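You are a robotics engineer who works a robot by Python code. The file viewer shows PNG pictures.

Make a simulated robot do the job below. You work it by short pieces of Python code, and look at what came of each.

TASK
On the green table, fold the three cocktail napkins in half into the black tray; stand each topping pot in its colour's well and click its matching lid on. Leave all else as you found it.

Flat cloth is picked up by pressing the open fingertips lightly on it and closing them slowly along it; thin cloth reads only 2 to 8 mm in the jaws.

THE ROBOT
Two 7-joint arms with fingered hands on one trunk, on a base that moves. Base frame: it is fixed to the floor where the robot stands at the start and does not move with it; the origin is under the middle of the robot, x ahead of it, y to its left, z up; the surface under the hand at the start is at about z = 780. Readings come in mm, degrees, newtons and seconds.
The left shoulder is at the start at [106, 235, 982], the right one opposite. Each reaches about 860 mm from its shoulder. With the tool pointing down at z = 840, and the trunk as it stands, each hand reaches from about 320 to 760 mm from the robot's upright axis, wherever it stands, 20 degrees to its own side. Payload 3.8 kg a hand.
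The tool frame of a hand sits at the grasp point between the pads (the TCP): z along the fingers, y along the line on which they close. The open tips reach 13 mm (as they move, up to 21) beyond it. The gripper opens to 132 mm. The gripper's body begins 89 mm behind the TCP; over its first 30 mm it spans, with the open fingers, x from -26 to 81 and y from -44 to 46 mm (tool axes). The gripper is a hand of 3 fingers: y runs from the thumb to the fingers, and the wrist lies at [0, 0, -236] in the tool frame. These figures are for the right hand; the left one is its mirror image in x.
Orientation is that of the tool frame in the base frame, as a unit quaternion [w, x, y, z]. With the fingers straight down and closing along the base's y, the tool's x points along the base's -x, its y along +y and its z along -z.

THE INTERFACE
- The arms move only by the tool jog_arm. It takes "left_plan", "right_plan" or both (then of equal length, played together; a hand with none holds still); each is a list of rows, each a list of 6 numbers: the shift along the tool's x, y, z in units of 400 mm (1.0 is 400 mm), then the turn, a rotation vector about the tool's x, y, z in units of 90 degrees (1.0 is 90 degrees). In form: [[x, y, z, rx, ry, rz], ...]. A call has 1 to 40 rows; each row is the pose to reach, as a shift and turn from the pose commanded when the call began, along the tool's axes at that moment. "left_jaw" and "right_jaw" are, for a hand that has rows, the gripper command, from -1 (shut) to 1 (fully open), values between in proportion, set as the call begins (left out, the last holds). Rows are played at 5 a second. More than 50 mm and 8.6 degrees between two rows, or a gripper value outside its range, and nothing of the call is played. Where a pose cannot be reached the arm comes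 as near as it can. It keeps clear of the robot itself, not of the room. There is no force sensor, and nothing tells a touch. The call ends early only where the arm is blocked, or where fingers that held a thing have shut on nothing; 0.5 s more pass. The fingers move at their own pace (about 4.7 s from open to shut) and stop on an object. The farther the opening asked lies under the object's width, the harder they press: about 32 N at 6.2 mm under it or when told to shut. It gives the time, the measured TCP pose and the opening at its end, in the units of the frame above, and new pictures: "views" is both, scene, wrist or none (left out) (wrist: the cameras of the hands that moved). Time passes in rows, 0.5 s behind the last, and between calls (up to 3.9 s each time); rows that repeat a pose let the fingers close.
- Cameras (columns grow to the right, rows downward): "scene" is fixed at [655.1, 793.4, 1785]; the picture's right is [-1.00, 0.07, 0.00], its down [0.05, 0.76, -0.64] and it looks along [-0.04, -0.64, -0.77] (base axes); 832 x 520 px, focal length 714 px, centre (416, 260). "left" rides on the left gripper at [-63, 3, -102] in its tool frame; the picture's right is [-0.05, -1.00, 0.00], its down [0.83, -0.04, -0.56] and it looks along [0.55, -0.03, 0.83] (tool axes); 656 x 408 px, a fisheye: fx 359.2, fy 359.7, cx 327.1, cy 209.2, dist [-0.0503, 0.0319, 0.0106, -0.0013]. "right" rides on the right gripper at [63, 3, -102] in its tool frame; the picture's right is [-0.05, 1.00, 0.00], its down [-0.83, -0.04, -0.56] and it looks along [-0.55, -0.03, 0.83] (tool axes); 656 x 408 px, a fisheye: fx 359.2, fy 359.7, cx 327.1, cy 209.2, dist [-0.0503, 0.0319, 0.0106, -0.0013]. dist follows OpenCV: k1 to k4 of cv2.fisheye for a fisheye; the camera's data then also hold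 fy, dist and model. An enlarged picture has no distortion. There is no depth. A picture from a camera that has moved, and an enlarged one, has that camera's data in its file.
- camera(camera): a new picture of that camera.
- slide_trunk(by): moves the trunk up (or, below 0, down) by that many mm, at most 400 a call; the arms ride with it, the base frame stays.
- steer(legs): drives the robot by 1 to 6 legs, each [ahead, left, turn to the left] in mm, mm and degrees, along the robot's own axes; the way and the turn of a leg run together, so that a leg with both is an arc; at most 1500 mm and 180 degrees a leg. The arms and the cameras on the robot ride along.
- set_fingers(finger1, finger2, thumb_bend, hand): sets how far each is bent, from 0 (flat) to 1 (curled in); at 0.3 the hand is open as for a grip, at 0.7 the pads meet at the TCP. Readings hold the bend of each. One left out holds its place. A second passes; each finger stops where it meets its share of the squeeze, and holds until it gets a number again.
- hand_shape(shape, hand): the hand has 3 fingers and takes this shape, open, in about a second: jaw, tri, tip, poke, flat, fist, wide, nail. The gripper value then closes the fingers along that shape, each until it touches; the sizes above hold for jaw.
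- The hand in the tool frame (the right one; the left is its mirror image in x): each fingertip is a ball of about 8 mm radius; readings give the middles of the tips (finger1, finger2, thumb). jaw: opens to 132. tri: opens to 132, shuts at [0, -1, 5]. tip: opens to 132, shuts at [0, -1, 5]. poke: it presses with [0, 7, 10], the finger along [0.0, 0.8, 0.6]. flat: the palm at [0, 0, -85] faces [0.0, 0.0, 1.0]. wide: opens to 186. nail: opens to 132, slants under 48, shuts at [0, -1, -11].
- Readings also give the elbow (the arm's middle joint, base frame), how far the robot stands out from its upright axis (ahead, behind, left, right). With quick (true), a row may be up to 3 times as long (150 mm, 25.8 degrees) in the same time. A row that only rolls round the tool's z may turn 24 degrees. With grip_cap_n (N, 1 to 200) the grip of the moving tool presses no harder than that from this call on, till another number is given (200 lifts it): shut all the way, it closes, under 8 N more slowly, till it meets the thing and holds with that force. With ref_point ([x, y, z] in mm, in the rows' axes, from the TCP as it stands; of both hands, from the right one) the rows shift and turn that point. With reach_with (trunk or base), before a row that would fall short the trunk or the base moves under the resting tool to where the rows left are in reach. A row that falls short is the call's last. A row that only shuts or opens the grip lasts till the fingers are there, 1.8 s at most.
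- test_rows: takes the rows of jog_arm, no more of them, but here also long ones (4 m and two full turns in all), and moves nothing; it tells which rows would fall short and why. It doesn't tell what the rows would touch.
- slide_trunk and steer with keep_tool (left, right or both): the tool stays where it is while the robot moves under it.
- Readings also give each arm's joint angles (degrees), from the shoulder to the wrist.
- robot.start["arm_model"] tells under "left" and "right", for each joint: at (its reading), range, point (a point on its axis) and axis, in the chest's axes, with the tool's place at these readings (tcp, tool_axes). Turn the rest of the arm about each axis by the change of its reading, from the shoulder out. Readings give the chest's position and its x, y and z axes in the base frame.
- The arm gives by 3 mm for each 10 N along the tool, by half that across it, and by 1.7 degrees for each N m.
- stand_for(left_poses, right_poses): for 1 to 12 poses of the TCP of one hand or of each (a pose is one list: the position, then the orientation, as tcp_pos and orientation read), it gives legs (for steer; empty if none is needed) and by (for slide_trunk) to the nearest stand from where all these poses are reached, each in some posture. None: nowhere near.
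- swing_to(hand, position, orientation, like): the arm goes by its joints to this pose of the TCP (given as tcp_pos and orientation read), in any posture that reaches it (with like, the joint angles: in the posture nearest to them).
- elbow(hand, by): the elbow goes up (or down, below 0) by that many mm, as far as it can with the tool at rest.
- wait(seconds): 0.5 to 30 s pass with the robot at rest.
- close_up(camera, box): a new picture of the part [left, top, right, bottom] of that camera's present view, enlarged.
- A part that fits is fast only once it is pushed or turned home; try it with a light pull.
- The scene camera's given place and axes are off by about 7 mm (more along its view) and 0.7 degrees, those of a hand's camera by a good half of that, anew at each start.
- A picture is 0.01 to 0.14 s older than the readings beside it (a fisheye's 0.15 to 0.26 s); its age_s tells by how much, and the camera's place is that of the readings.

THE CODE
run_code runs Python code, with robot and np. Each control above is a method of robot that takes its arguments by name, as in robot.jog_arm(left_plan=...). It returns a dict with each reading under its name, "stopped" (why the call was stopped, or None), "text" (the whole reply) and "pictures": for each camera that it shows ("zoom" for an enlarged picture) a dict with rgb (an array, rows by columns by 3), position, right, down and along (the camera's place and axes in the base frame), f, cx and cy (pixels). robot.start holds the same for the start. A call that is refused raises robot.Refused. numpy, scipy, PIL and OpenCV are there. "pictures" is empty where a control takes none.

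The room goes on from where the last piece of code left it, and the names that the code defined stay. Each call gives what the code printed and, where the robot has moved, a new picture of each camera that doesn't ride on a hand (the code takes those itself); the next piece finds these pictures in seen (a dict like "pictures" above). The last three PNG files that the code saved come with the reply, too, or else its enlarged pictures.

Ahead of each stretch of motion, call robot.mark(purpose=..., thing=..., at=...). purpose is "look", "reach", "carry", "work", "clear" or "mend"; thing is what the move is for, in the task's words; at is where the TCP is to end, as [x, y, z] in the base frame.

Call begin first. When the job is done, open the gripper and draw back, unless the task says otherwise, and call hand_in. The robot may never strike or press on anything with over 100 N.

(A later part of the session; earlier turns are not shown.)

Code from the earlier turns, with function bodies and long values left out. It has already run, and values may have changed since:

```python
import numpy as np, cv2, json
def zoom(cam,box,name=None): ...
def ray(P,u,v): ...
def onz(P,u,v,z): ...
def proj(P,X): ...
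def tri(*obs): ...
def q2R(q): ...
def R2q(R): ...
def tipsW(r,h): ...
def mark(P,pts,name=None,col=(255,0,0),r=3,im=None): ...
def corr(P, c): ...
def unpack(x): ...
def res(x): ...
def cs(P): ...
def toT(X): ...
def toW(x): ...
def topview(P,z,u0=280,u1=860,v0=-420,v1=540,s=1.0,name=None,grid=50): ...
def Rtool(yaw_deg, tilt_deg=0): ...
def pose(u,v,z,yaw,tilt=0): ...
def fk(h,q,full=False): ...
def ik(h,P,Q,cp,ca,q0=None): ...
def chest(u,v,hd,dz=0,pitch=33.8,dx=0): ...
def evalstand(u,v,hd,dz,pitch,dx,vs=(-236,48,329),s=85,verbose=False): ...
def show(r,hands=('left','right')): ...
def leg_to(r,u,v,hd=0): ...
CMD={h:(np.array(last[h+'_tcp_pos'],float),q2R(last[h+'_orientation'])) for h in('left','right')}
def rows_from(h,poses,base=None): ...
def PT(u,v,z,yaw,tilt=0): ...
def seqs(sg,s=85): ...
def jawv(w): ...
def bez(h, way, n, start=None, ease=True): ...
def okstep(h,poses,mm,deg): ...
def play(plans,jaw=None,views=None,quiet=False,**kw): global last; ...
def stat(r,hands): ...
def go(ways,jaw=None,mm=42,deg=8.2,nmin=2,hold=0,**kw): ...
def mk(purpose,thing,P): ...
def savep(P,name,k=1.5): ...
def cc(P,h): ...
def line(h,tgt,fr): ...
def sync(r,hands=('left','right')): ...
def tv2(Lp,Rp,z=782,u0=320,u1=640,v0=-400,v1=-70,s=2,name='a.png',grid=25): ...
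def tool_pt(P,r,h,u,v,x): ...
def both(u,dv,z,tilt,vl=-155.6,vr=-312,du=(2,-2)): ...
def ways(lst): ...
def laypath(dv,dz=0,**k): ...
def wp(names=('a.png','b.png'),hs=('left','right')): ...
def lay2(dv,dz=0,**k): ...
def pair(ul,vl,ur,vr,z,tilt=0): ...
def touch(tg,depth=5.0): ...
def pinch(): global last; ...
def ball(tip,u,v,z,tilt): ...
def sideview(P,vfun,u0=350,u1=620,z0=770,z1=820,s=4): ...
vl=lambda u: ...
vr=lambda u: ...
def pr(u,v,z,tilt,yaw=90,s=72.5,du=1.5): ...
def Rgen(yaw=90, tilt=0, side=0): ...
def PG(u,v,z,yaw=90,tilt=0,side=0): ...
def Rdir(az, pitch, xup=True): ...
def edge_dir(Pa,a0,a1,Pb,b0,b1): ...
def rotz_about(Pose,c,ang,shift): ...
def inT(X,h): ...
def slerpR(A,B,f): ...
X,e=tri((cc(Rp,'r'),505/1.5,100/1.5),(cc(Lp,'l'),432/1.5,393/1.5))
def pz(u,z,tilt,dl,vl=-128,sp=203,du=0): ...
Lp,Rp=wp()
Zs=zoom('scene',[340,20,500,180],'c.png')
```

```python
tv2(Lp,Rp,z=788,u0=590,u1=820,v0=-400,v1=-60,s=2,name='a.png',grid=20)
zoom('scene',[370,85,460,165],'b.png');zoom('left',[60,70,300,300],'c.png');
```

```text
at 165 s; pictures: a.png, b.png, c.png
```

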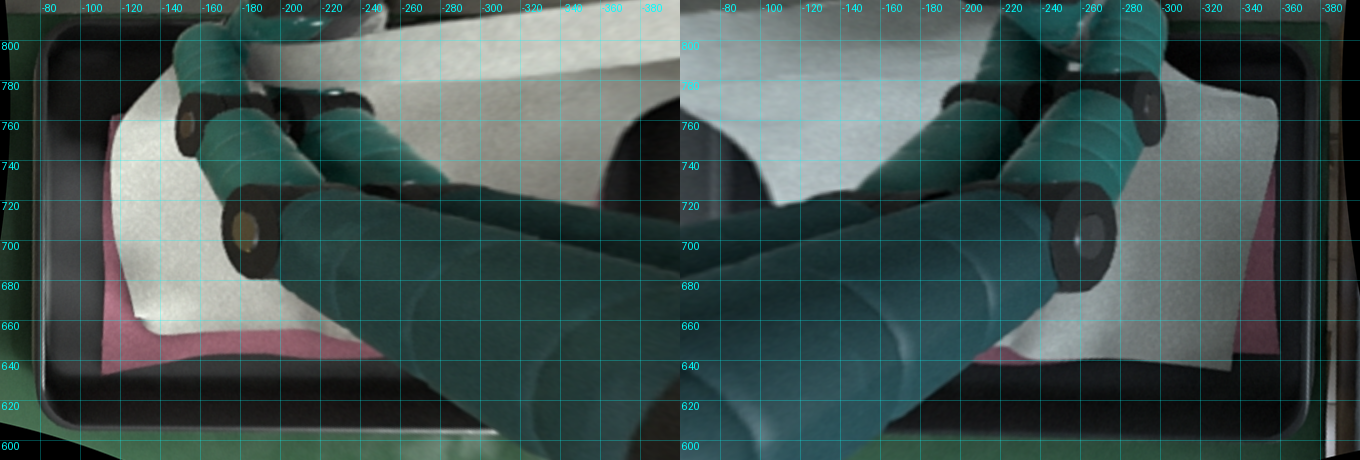

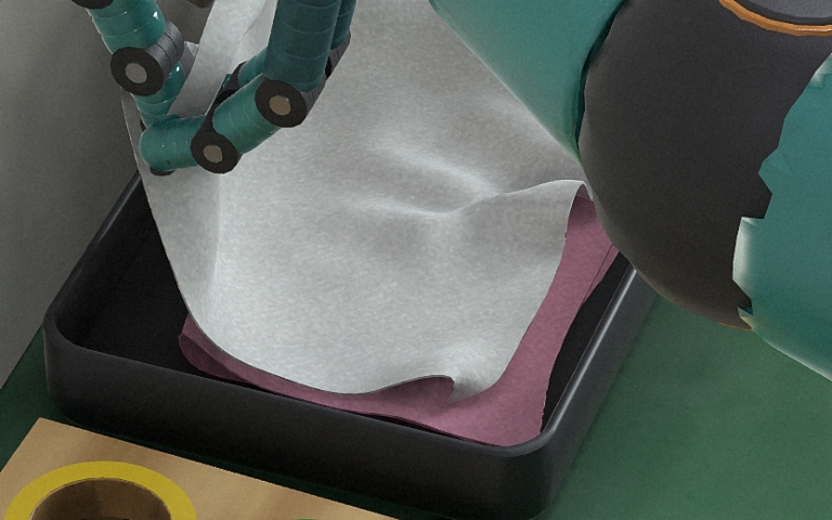

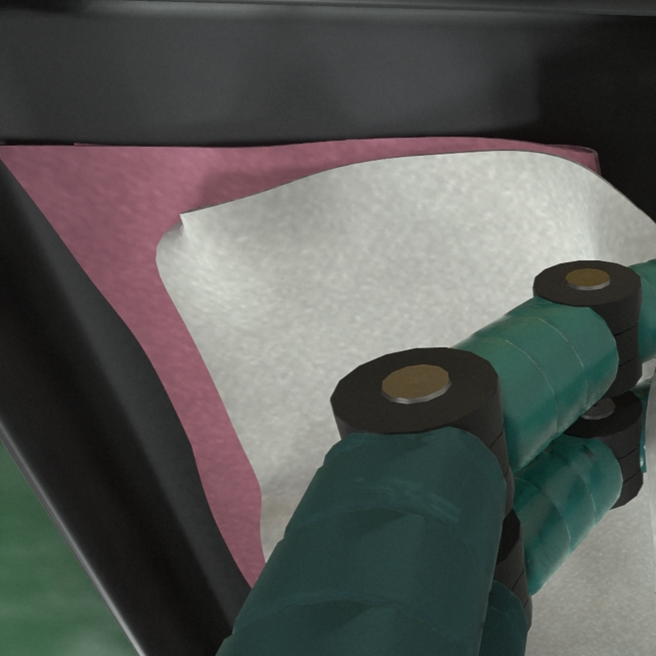

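```python
W1=[pz(735,985,15,24),pz(665,1062,12,24),pz(575,1062,20,24),pz(552,1024,20,26)]
W2=[pz(600,985,16,26),pz(690,950,14,26),pz(766,918,18,24)]
w=ways(W1+W2)
t=robot.test_rows(left_plan=rows_from('left',w['left']),right_plan=rows_from('right',w['right']));print(t['text'].split('\nleft fing')[0][:400])
if t['text'].startswith('every'):
    mk('mend','white cocktail napkin',W2[-1]['right'][0])
    r=go(ways(W1),mm=26,deg=4)
    r=go(ways(W2),mm=16,deg=4,hold=1)
    Lp,Rp=wp();Zs=zoom('scene',[340,20,500,180],'c.png');
```

```text
every row is in reach
t169.3 left T [ 551.4 -128.4  997.7] err [-0.6 -0.4 -0.3] ang [ 0.1 -0.1 -0. ] w 0.0 tips [[-12.3, 4.1, 5.0], [12.0, 3.8, 6.1], [-0.3, -0.4, 1.0]] q [134.2, 26.2, -72.4, 97.3, 89.4, -95.6, -79.7]
t169.3 right T [ 551.4 -328.9 1023.1] err [ 0.9  0.5 -0.9] ang [-0. -0. -0.] w 0.0 tips [[11.7, 0.4, 5.4], [-11.9, 2.7, 4.8], [0.8, -0.2, 2.3]] q [101.7, 104.4, -47.7, 128.5, 101.8, -88.5, -126.2]
t173.8 left T [ 766.2 -128.3  893.5] err [ 0.2 -0.3 -0.5] ang [ 0.1  0.1 -0.1] w 0.0 tips [[-11.3, 3.8, 5.7], [12.0, 3.8, 6.1], [-0.3, -0.4, 1.0]] q [123.6, 10.9, -79.5, 40.6, 82.1, -80.0, -122.9]
t173.8 right T [ 766.  -328.3  916.7] err [ 1.5  1.3 -1.3] ang [0.1 0.4 0.1] w 0.0 tips [[12.4, 0.5, 4.2], [-11.9, 2.7, 4.8], [0.8, -0.2, 2.3]] q [99.9, 71.6, -60.3, 83.3, 81.9, -82.6, -144.9]
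at 174 s; pictures: scene, a.png, b.png, c.png
```

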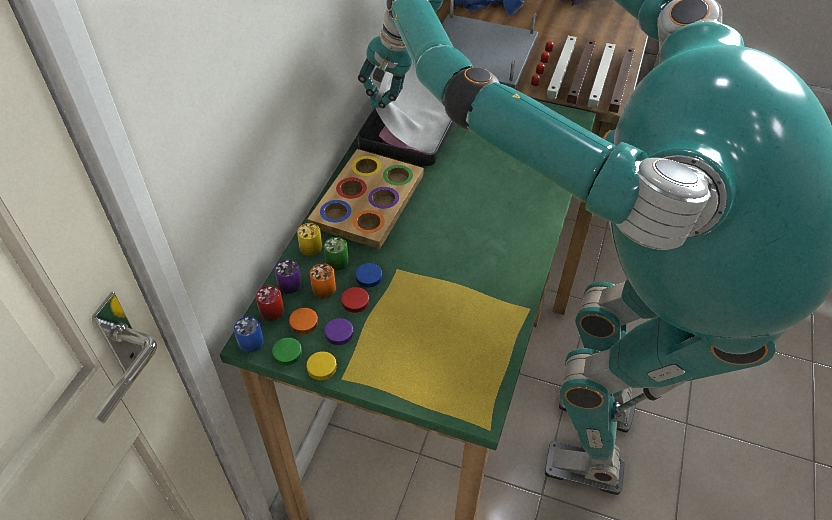

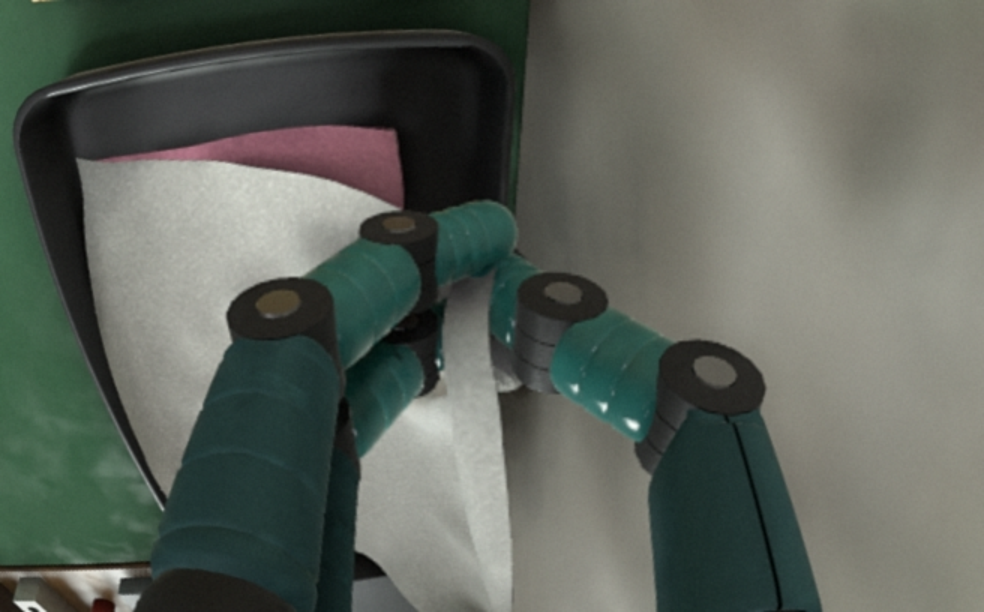

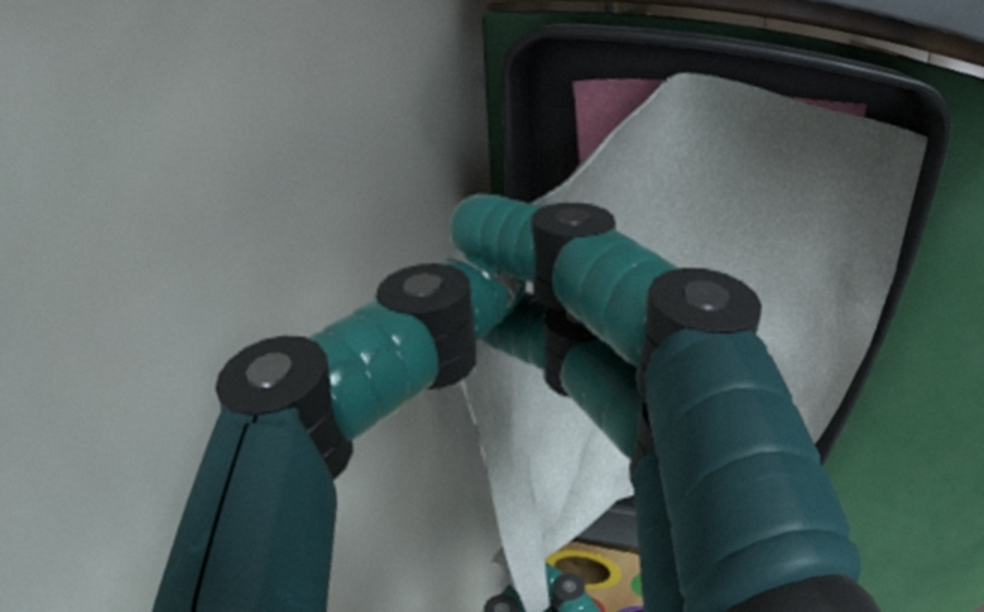

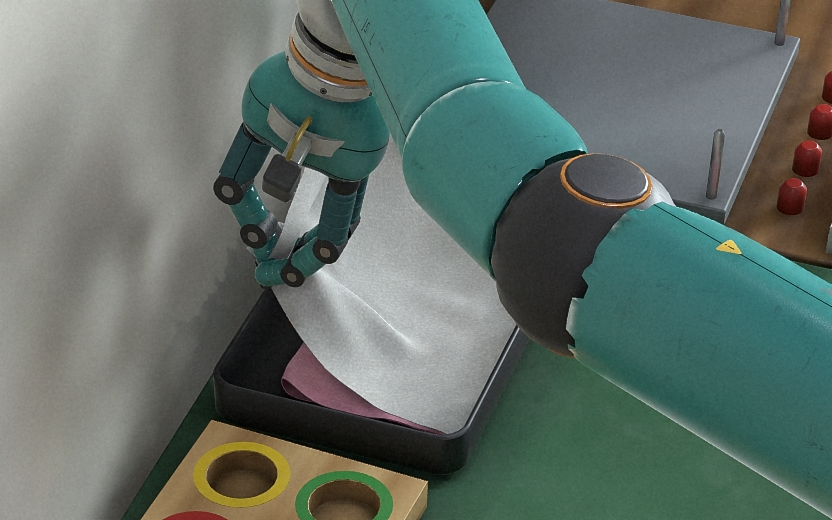

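```python
r=go(ways([pz(769,955,20,36)]),mm=9,deg=4,hold=1)
Lp,Rp=wp();tv2(Lp,Rp,z=788,u0=590,u1=820,v0=-400,v1=-60,s=2,name='c.png',grid=20)
```

```text
t175.8 left T [ 768.7 -128.6  918.8] err [-0.3 -0.6 -0.2] ang [ 0.1  0.1 -0.2] w 0.0 tips [[-11.3, 3.8, 5.7], [12.0, 3.8, 6.1], [-0.3, -0.4, 1.0]] q [125.5, 12.3, -78.8, 42.7, 81.3, -81.0, -121.8]
t175.8 right T [ 768.8 -327.1  954.6] err [ 1.3  0.7 -0.4] ang [-0.2  0.4  0.1] w 0.0 tips [[12.4, 0.5, 4.2], [-11.9, 2.7, 4.8], [0.8, -0.2, 2.3]] q [102.8, 72.1, -58.8, 83.4, 81.9, -85.2, -144.9]
at 176 s; pictures: scene, a.png, b.png, c.png
```

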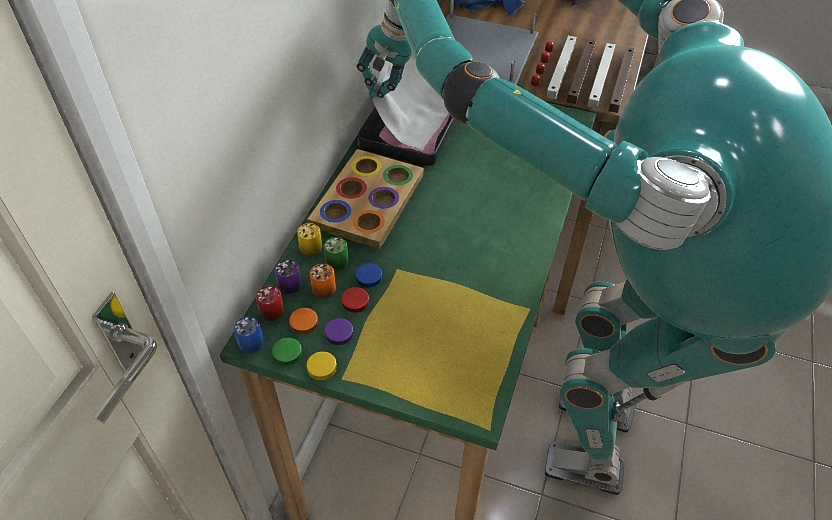

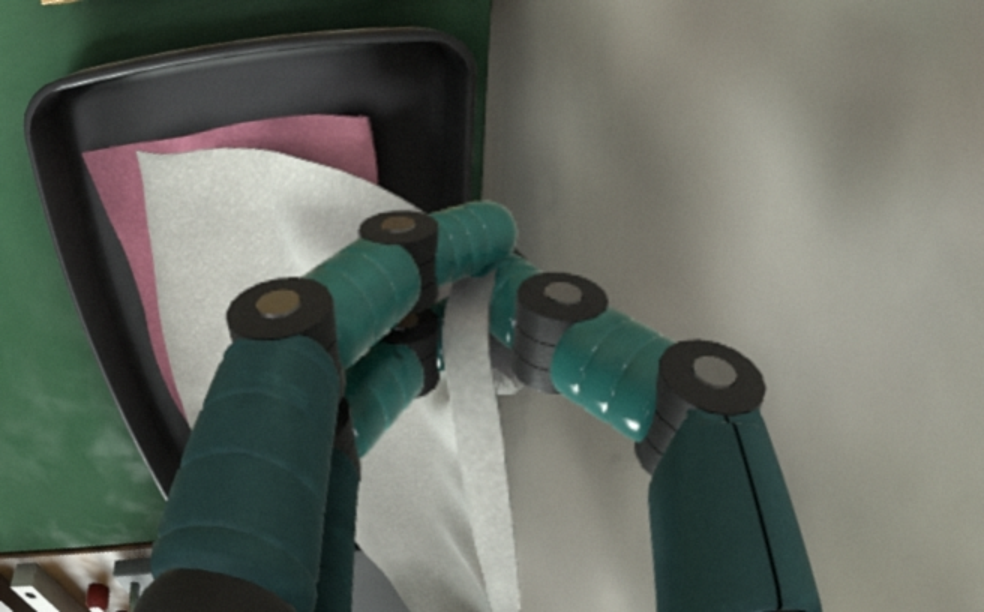

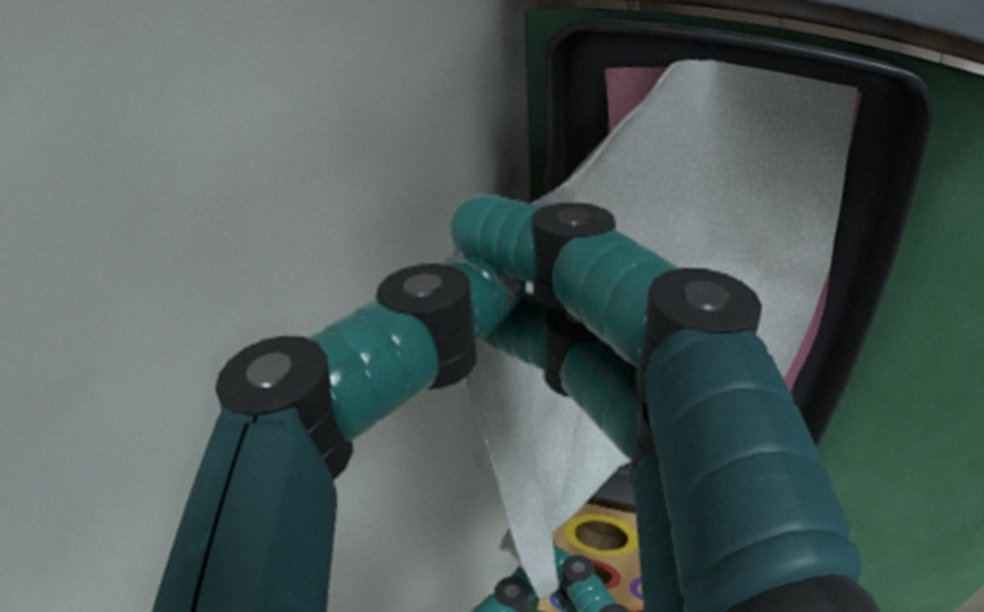

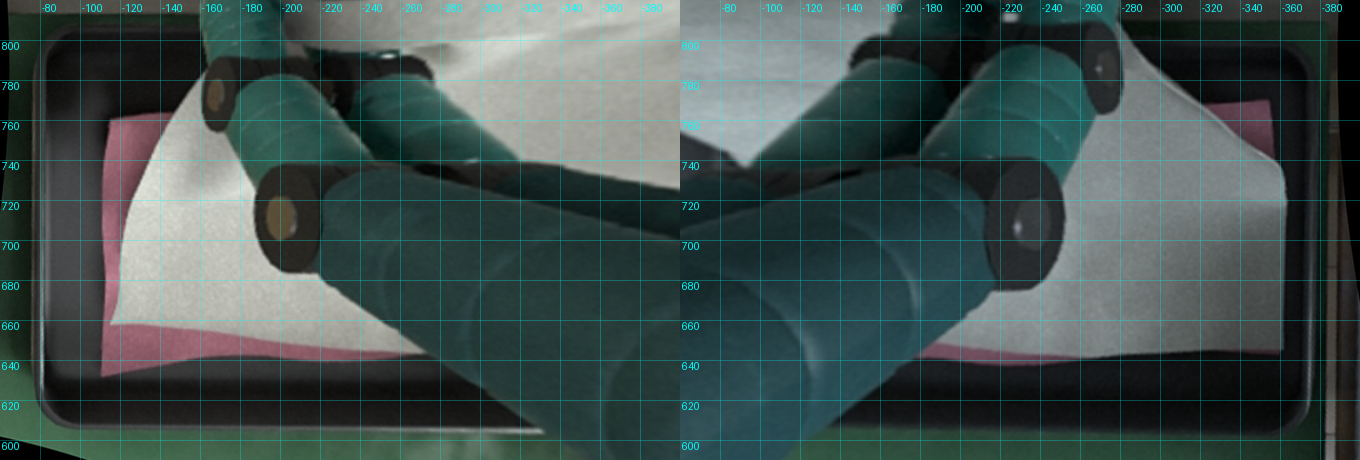

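```python
mk('work','white cocktail napkin',pz(673,814,18,0,vl=-136)['right'][0])
r=go(ways([pz(768,912,18,24,vl=-131,du=2),pz(745,880,18,16,vl=-134,du=4),pz(708,843,18,7,vl=-136,du=5),pz(675,815,18,0,vl=-136,du=5)]),mm=13,deg=4,hold=1)
Lp,Rp=wp();Zs=zoom('scene',[360,60,480,170],'c.png');
```

```text
t180.3 left T [ 680.1 -135.7  814.3] err [ 0.1  0.3 -0.7] ang [ 0.1  0.1 -0.1] w 0.0 tips [[-11.3, 3.8, 5.7], [12.0, 3.8, 6.1], [-0.3, -0.4, 1.0]] q [116.8, 17.3, -84.0, 70.5, 75.0, -77.9, -99.0]
t180.3 right T [ 669.9 -337.8  814.4] err [ 1.4  1.2 -0.6] ang [-0.2  0.1  0.1] w 0.0 tips [[12.4, 0.5, 4.2], [-11.9, 2.7, 4.8], [0.8, -0.2, 2.3]] q [83.5, 83.5, -62.0, 108.7, 75.1, -69.4, -130.7]
at 180 s; pictures: scene, a.png, b.png, c.png
```

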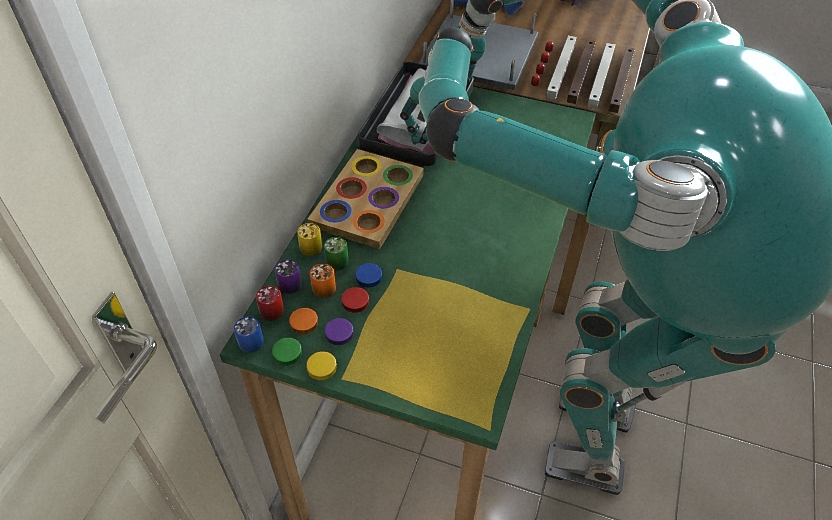

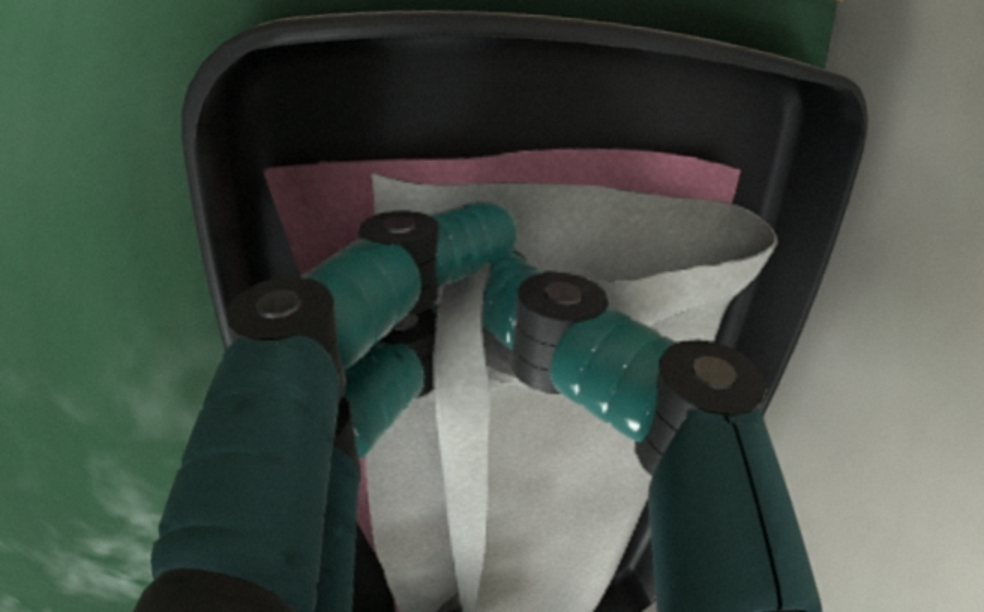

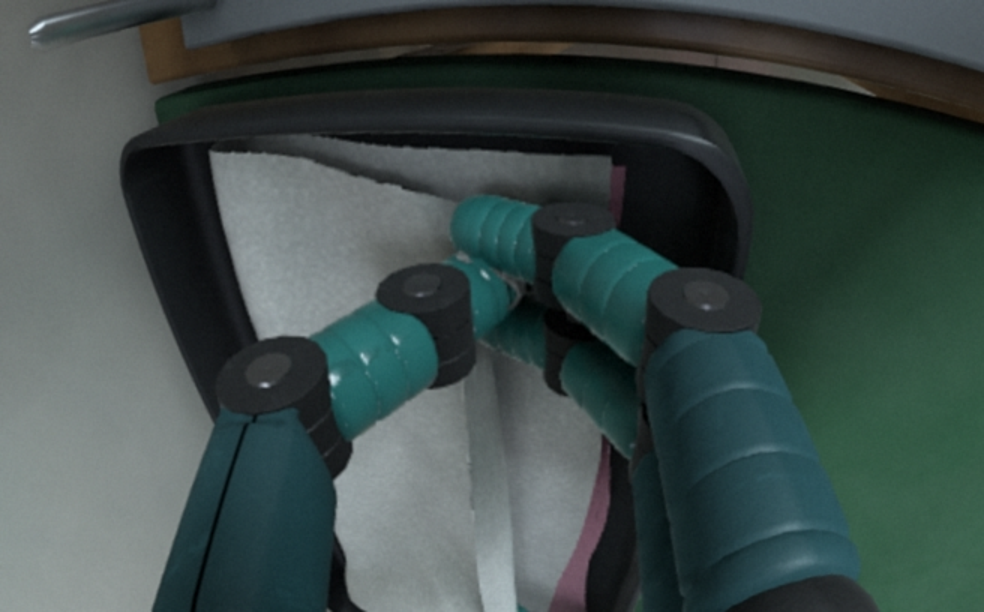

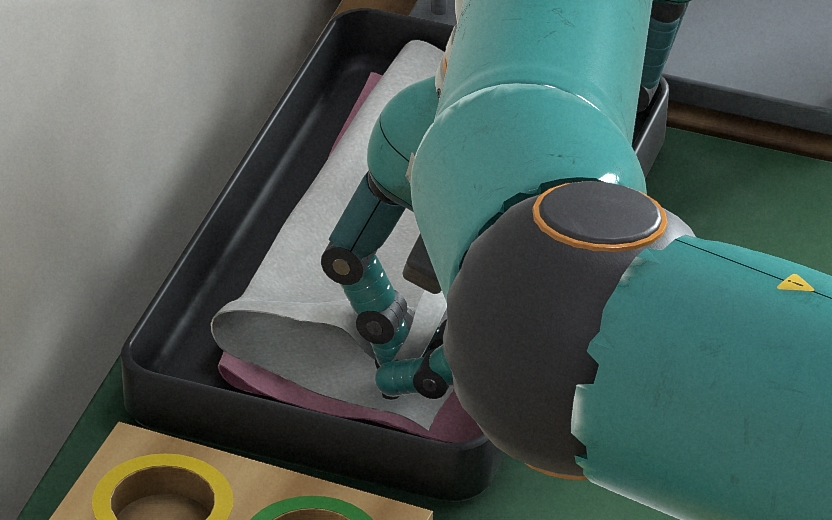

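```python
tv2(Lp,Rp,z=792,u0=590,u1=820,v0=-400,v1=-60,s=2,name='a.png',grid=20)
for nm,a,b in [('fold left',(212,330),(776,238)),('corner',(430,428),(372,174))]:
    X,e=tri((cs(Zs),*a),(cc(Lp,'l'),b[0]/1.5,b[1]/1.5));print(nm,toT(X),e)
```

```text
fold left [ 761.1 -122.1  816.7] [4.0, 4.0]
corner [ 655.6 -113.1  792.1] [2.3, 2.3]
at 180 s; pictures: a.png
```

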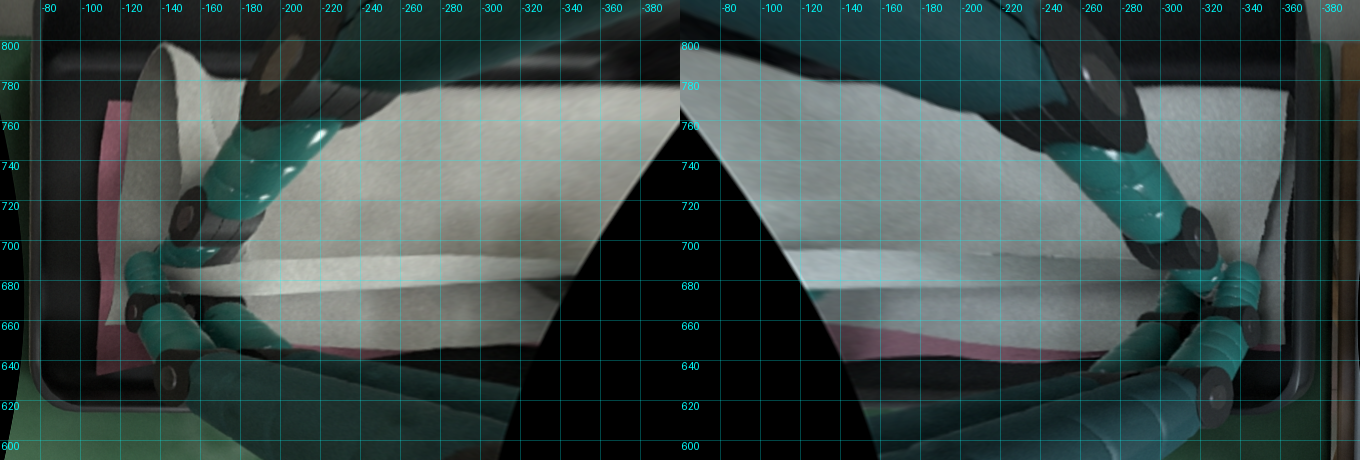

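```python
mk('clear','white cocktail napkin',pz(655,865,12,0,vl=-136)['right'][0])
seq=[pz(673,815,18,0,vl=-136,du=5),pz(670,817,17,0,vl=-136,du=5),pz(666,820,16,0,vl=-136,du=5),pz(662,825,15,0,vl=-135,sp=204,du=5),pz(658,833,14,0,vl=-134,sp=206,du=4),pz(654,845,13,0,vl=-133,sp=206,du=3),pz(650,860,12,0,vl=-132,sp=204,du=2),pz(646,872,12,0,vl=-131,sp=202,du=2),pz(644,878,12,0,vl=-130,sp=200,du=2)]
r=play(ways(seq),jaw=24)
Lp,Rp=wp();Zs=zoom('scene',[350,50,480,170],'c.png');
```

```text
t182.5 left T [ 646.1 -130.3  877.6] err [ 0.1 -0.3 -0.4] ang [ 0.   0.  -0.1] w 25.1 tips [[-12.3, 19.4, 5.1], [12.0, 20.0, 5.0], [-0.2, -21.3, 3.7]] q [121.1, 21.0, -78.9, 75.5, 84.0, -85.4, -99.1]
t182.5 right T [ 641.8 -328.9  877.8] err [ 1.3  1.1 -0.2] ang [-0.   0.2  0.1] w 25.4 tips [[11.8, 19.9, 5.4], [-11.7, 19.8, 4.8], [-0.2, -21.4, 4.2]] q [89.7, 85.7, -58.4, 110.6, 86.1, -81.1, -132.0]
at 183 s; pictures: scene, a.png, b.png, c.png
```

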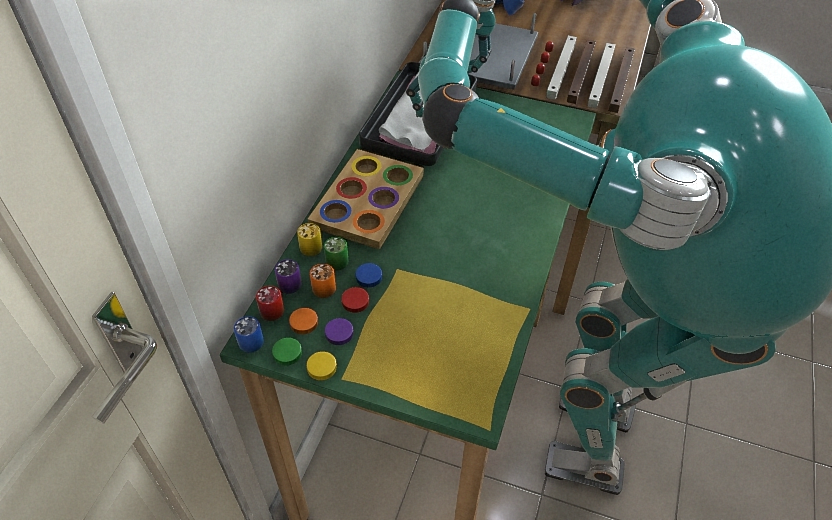

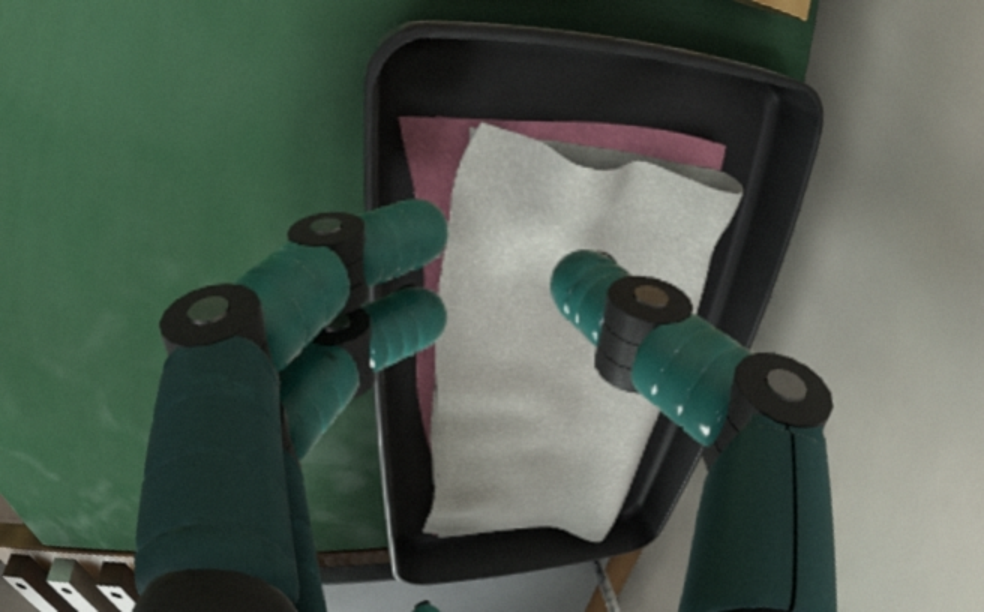

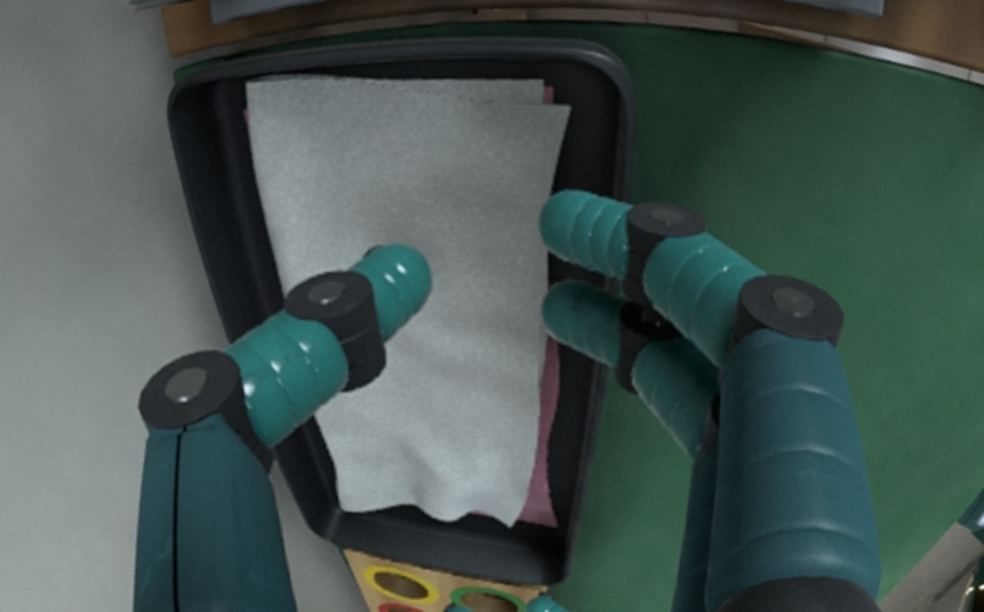

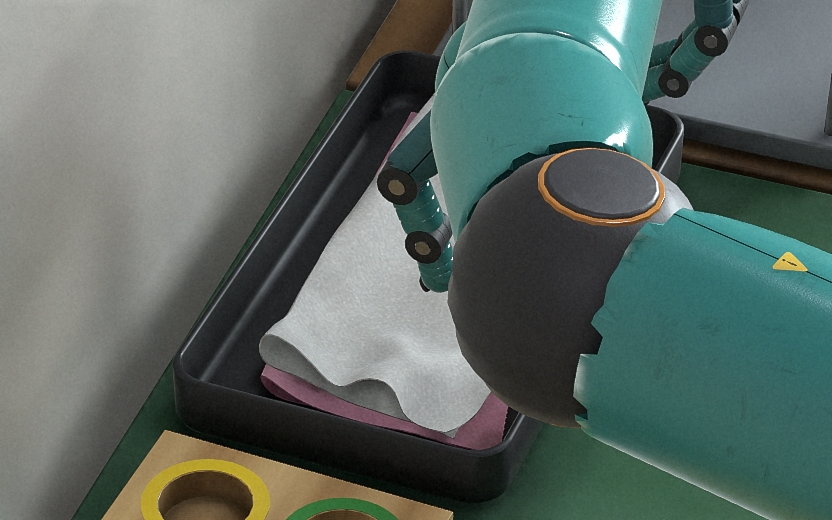

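```python
w=ways([pair(560,130,555,-60,885,9),pair(478,385,474,228,855,7),pair(463,406,461,250,818,6)])
chk=ways([pair(463,406,461,250,796,6),pair(505,406,503,250,796,6),pair(490,406,488,250,930,0)])
t=robot.test_rows(left_plan=rows_from('left',w['left']+chk['left']),right_plan=rows_from('right',w['right']+chk['right']));print(t['text'].split('\nleft fing')[0][:400])
if t['text'].startswith('every'):
    mk('reach','yellow cocktail napkin',chk['right'][0][0])
    r=go(w,jaw=29);print(toT(r['left_elbow']),toT(r['right_elbow']))
    Lp,Rp=wp();tv2(Lp,Rp,z=780,v0=165,v1=495,name='c.png')
```

```text
every row is in reach
t187.2 left T [463.3 406.2 817.1] err [ 0.3  0.2 -0.9] ang [-0.2 -0.3 -0.1] w 30.0 tips [[-11.5, 22.8, 4.9], [12.0, 22.4, 4.9], [0.4, -23.2, 3.6]] q [92.4, 120.8, -88.0, 132.4, 89.9, -57.4, -145.5]
t187.2 right T [461.3 250.6 817.6] err [ 0.3  0.6 -0.4] ang [-0.3  0.2 -0.1] w 29.6 tips [[12.1, 22.7, 5.0], [-12.6, 21.7, 4.6], [-0.5, -22.8, 3.9]] q [118.0, -9.9, -73.1, 63.9, 77.6, -90.8, -82.0]
[ 198.3  525.6 1186.9] [ 449.   -47.  1056.8]
at 187 s; pictures: scene, a.png, b.png, c.png
```

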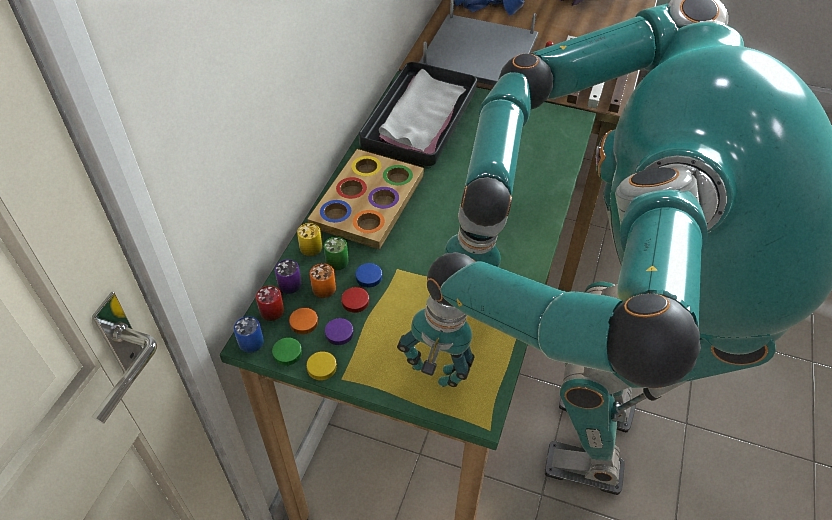

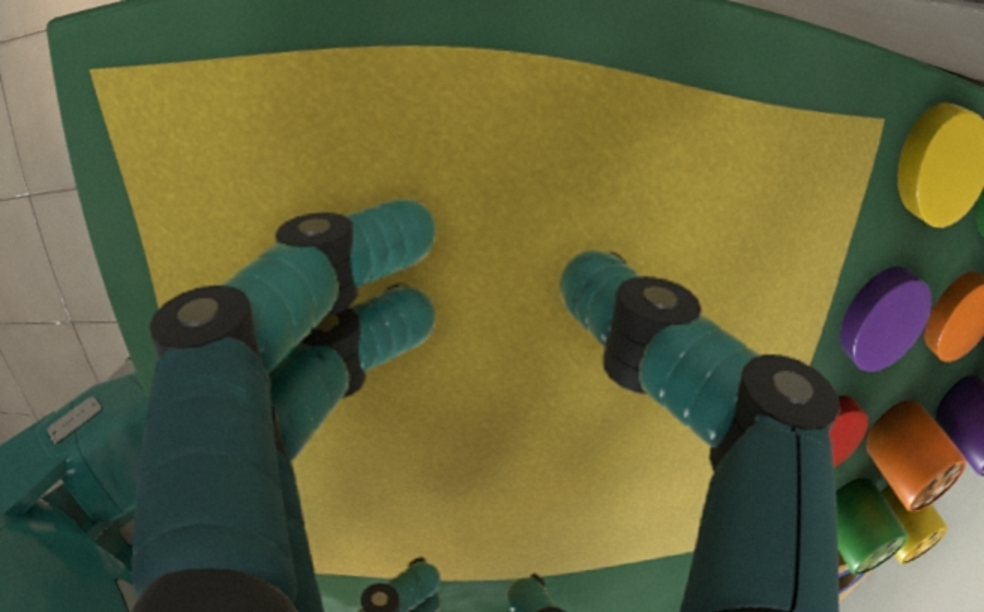

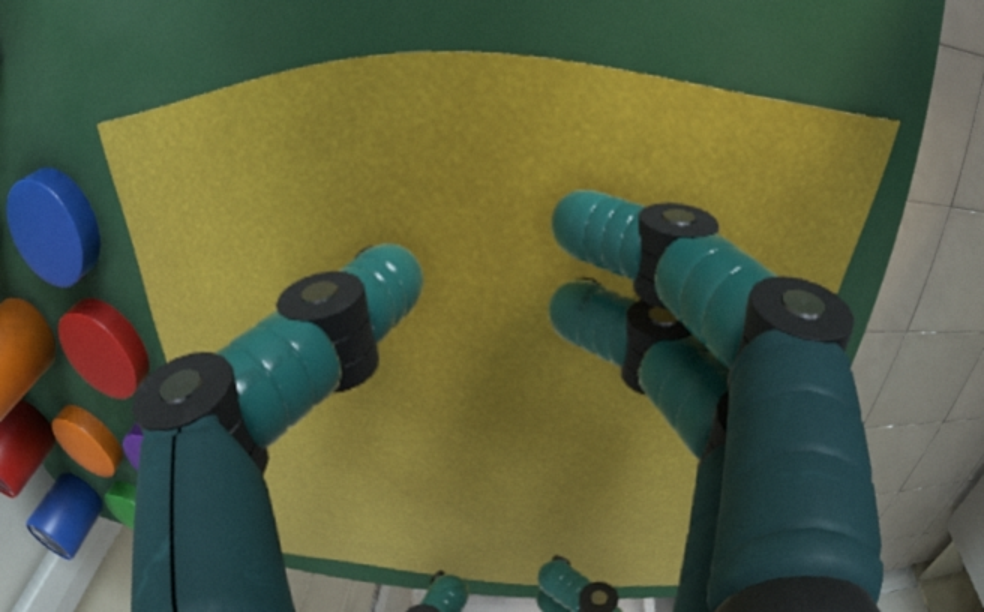

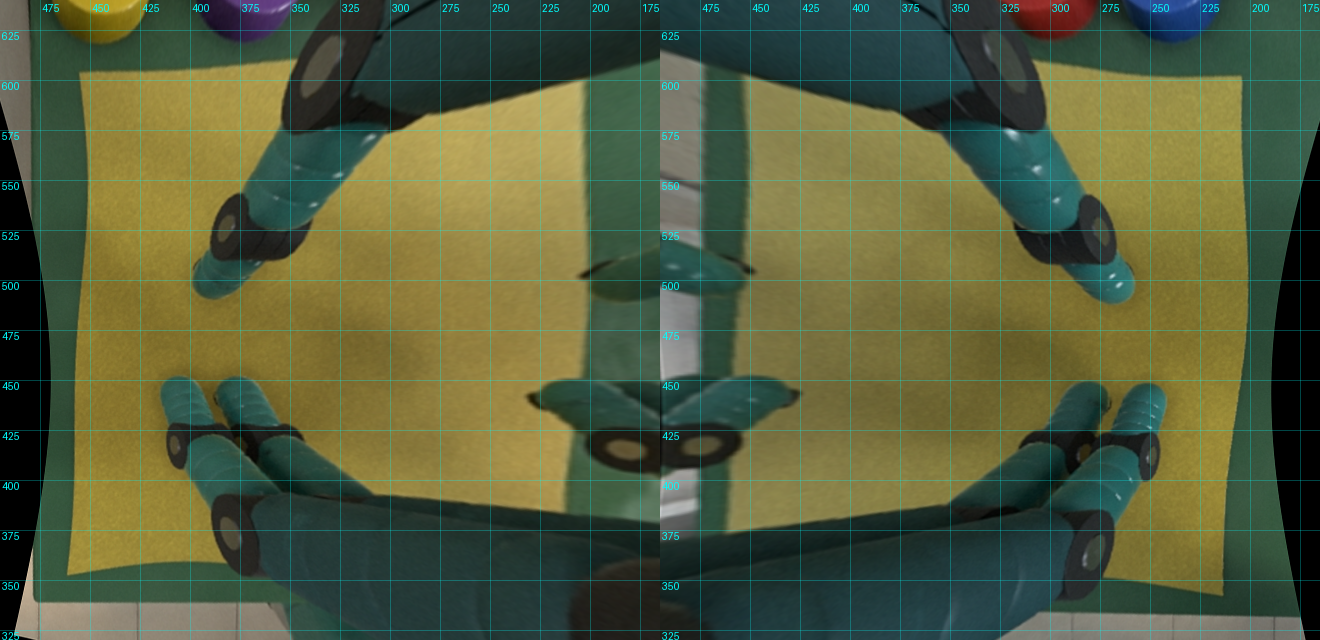

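```python
r=touch({'left':PT(468.5,408,797.5,90,6),'right':PT(462.5,250,797.5,90,6)},depth=2.7)
zl=CMD['left'][0][2];zr=CMD['right'][0][2];print(zl,zr)
mk('work','yellow cocktail napkin',toW([506,250,zr]))
fr=[.06,.16,.29,.43,.57,.71,.84,.94,1]
r=play({'left':line('left',PT(512.5,408,zl,90,6),fr),'right':line('right',PT(506.5,250,zr,90,6),fr)})
Lp,Rp=wp();tv2(Lp,Rp,z=781.5,v0=165,v1=495,name='c.png')
```

```text
t188.7 left T [467.7 407.1 798.9] err [-0.8 -0.9  1.4] ang [-0.1 -0.1 -0.1] w 30.2 tips [[-11.6, 21.9, 5.3], [12.0, 22.4, 4.9], [0.4, -23.2, 3.6]] q [90.4, 118.1, -89.2, 130.8, 87.6, -55.1, -144.3]
t188.7 right T [462.1 250.  799.1] err [-0.4 -0.   1.6] ang [-0.1  0.4 -0. ] w 29.4 tips [[12.5, 21.8, 5.3], [-12.6, 21.7, 4.6], [-0.5, -22.8, 3.9]] q [116.1, -10.4, -74.5, 63.1, 76.4, -89.3, -82.5]
t189.4 left T [467.9 407.1 799.2] err [-0.6 -0.9  3. ] ang [-0.1  0.1 -0.1] w 29.3 tips [[-11.6, 21.9, 5.3], [12.0, 22.4, 4.9], [0.4, -23.2, 3.6]] q [90.5, 117.9, -89.0, 130.6, 87.8, -55.4, -144.5]
t189.4 right T [461.9 249.9 799.3] err [-0.6 -0.1  2.9] ang [-0.1  0.4 -0.1] w 28.7 tips [[12.5, 21.8, 5.3], [-12.6, 21.7, 4.6], [-0.5, -22.8, 3.9]] q [116.1, -10.4, -74.4, 63.0, 76.4, -89.3, -82.6]
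796.1999999999999 796.4
t191.7 left T [510.5 406.8 799.8] err [-2.  -1.2  3.6] ang [0.2 0.3 0. ] w 28.1 tips [[-11.6, 24.7, 5.2], [12.2, 12.1, 2.6], [0.4, -23.2, 3.6]] q [91.4, 110.9, -86.5, 123.0, 89.9, -58.8, -145.0]
t191.7 right T [502.5 251.  800.1] err [-4.   1.   3.7] ang [0.4 0.8 0.2] w 29.9 tips [[12.5, 21.8, 5.3], [-12.1, 25.8, 5.7], [-0.5, -22.8, 3.9]] q [117.2, -10.4, -74.6, 54.4, 78.3, -86.8, -91.0]
at 192 s; pictures: scene, a.png, b.png, c.png
```

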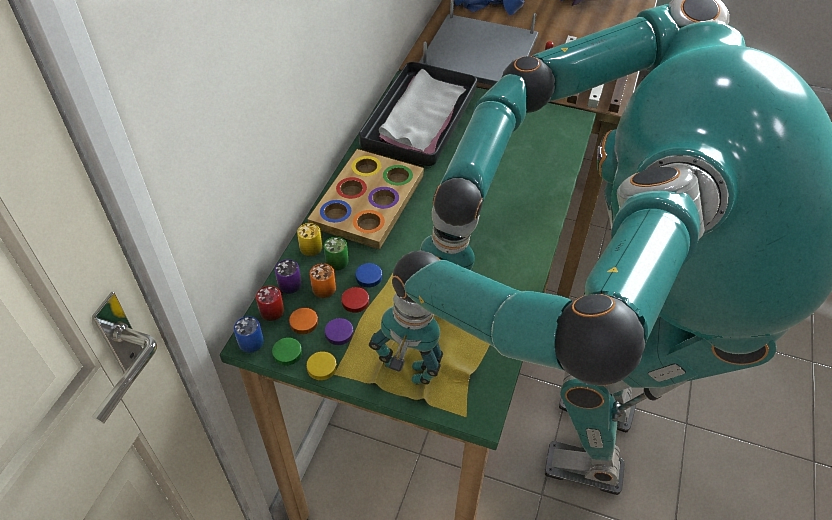

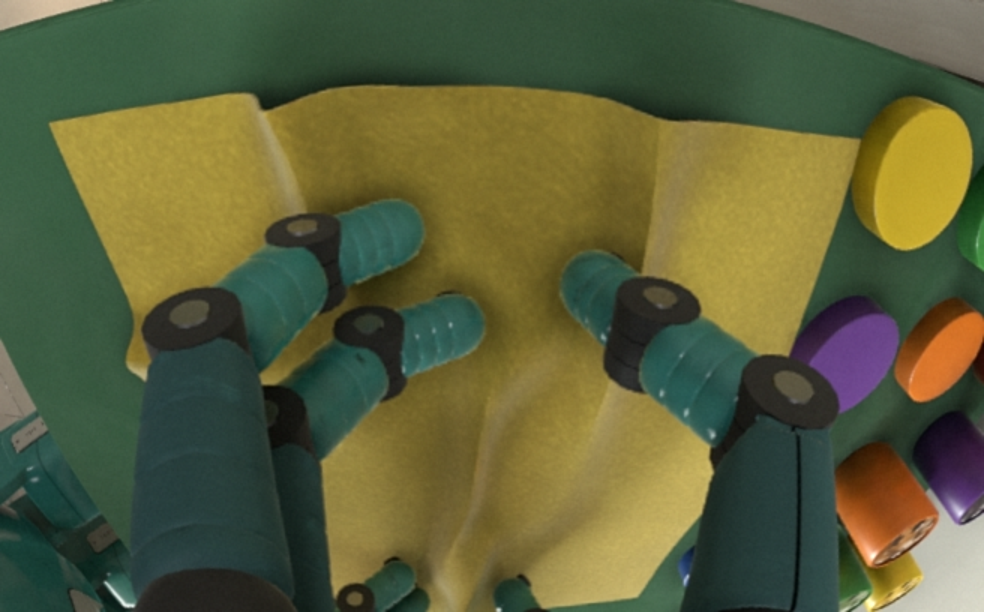

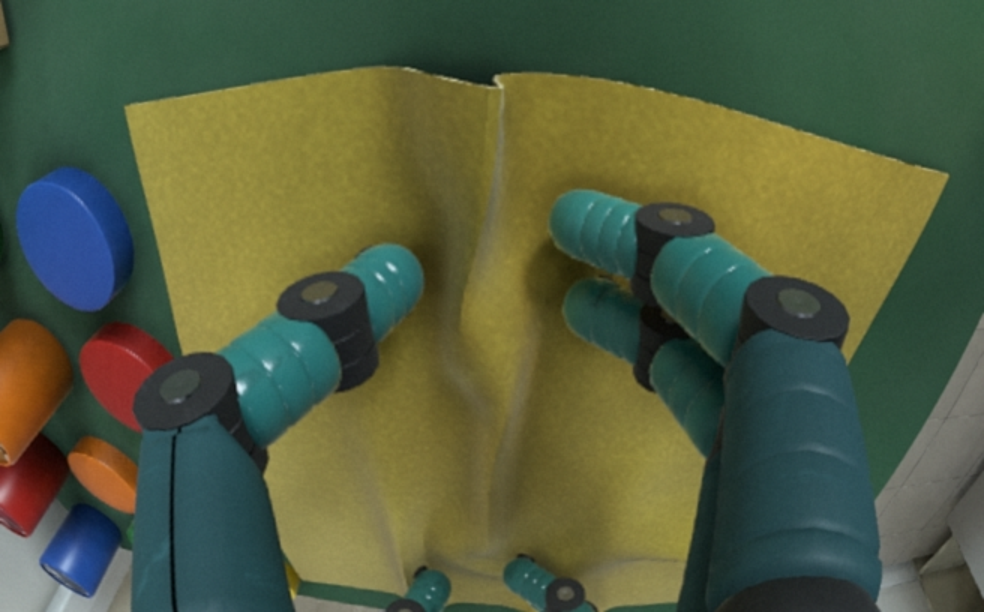

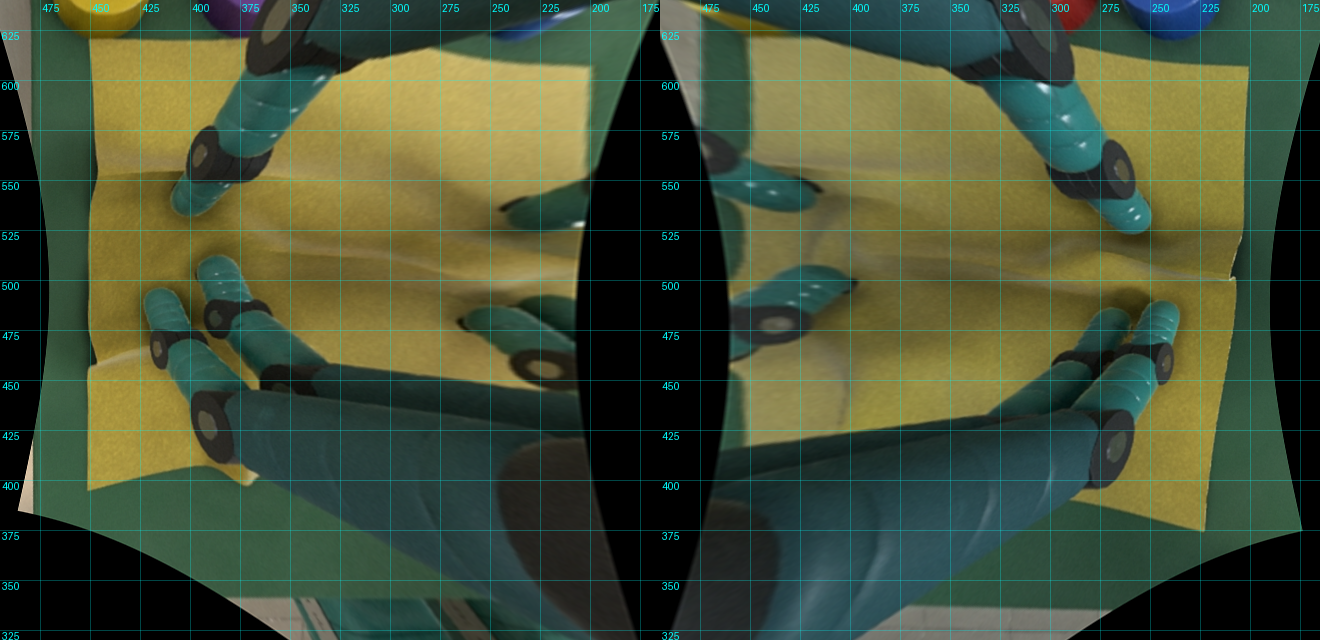

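```python
mk('work','yellow cocktail napkin',toW([504,250,795]))
r=play({'right':line('right',PT(504.5,250,793.2,90,0.5),[.5,1]),'left':line('left',PT(510.5,408,805,90,4),[.6,1])})
pl={'right':[CMD['right']]*6,'left':line('left',PT(516,407,812,90,0),[.3,.55,.75,.9,1,1])}
r=play(pl,jaw={'right':0,'left':46})
if r['stopped']: sync(r)
```

```text
t193.9 right T [503.8 251.  797.5] err [-0.7  1.   4.3] ang [0.  0.3 0.3] w 28.4 tips [[12.1, 23.2, 5.4], [-12.5, 22.3, 5.6], [-0.5, -22.8, 3.9]] q [116.6, -11.8, -72.4, 48.2, 81.2, -88.0, -96.4]
t193.9 left T [511.1 408.2 804.5] err [ 0.6  0.2 -0.5] ang [-0.2 -0.1 -0.2] w 28.3 tips [[-11.7, 22.5, 6.0], [12.2, 22.2, 4.8], [0.4, -23.2, 3.6]] q [91.9, 110.6, -85.8, 121.6, 92.5, -60.9, -147.1]
t195.6 right T [503.8 251.2 794.6] err [-0.7  1.2  1.4] ang [0.1 0.3 0.3] w 13.3 tips [[12.0, 8.0, 1.4], [-12.6, 5.1, 3.0], [0.6, -5.8, -0.8]] q [116.3, -11.9, -72.6, 48.3, 81.0, -87.6, -96.4]
t195.6 left T [517.2 407.2 810.9] err [ 1.2  0.2 -1.1] ang [-0.1 -0.2 -0.1] w 45.4 tips [[-11.6, 31.1, 6.5], [12.1, 31.4, 5.1], [0.1, -31.9, 3.9]] q [93.2, 107.7, -84.4, 117.9, 96.1, -66.9, -148.8]
at 196 s; pictures: scene
```

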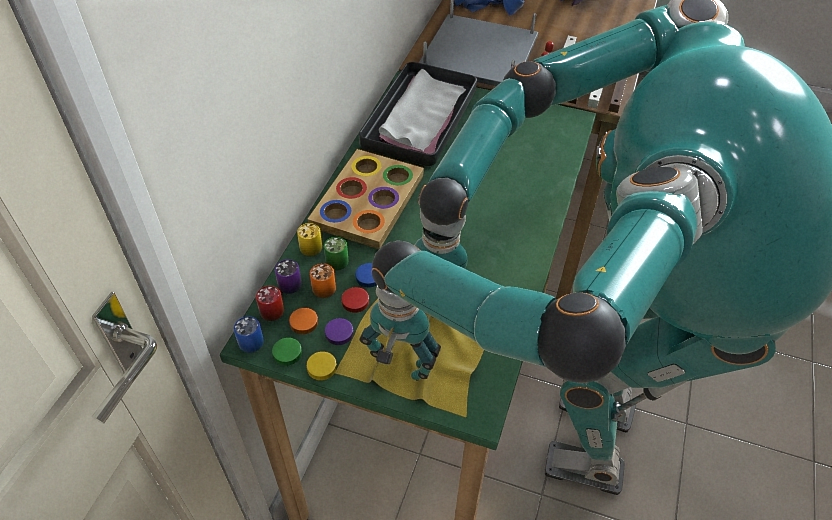

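```python
Lp,Rp=wp();tv2(Lp,Rp,z=782,v0=165,v1=495,name='c.png')
```

```text
at 196 s; pictures: a.png, b.png, c.png
```

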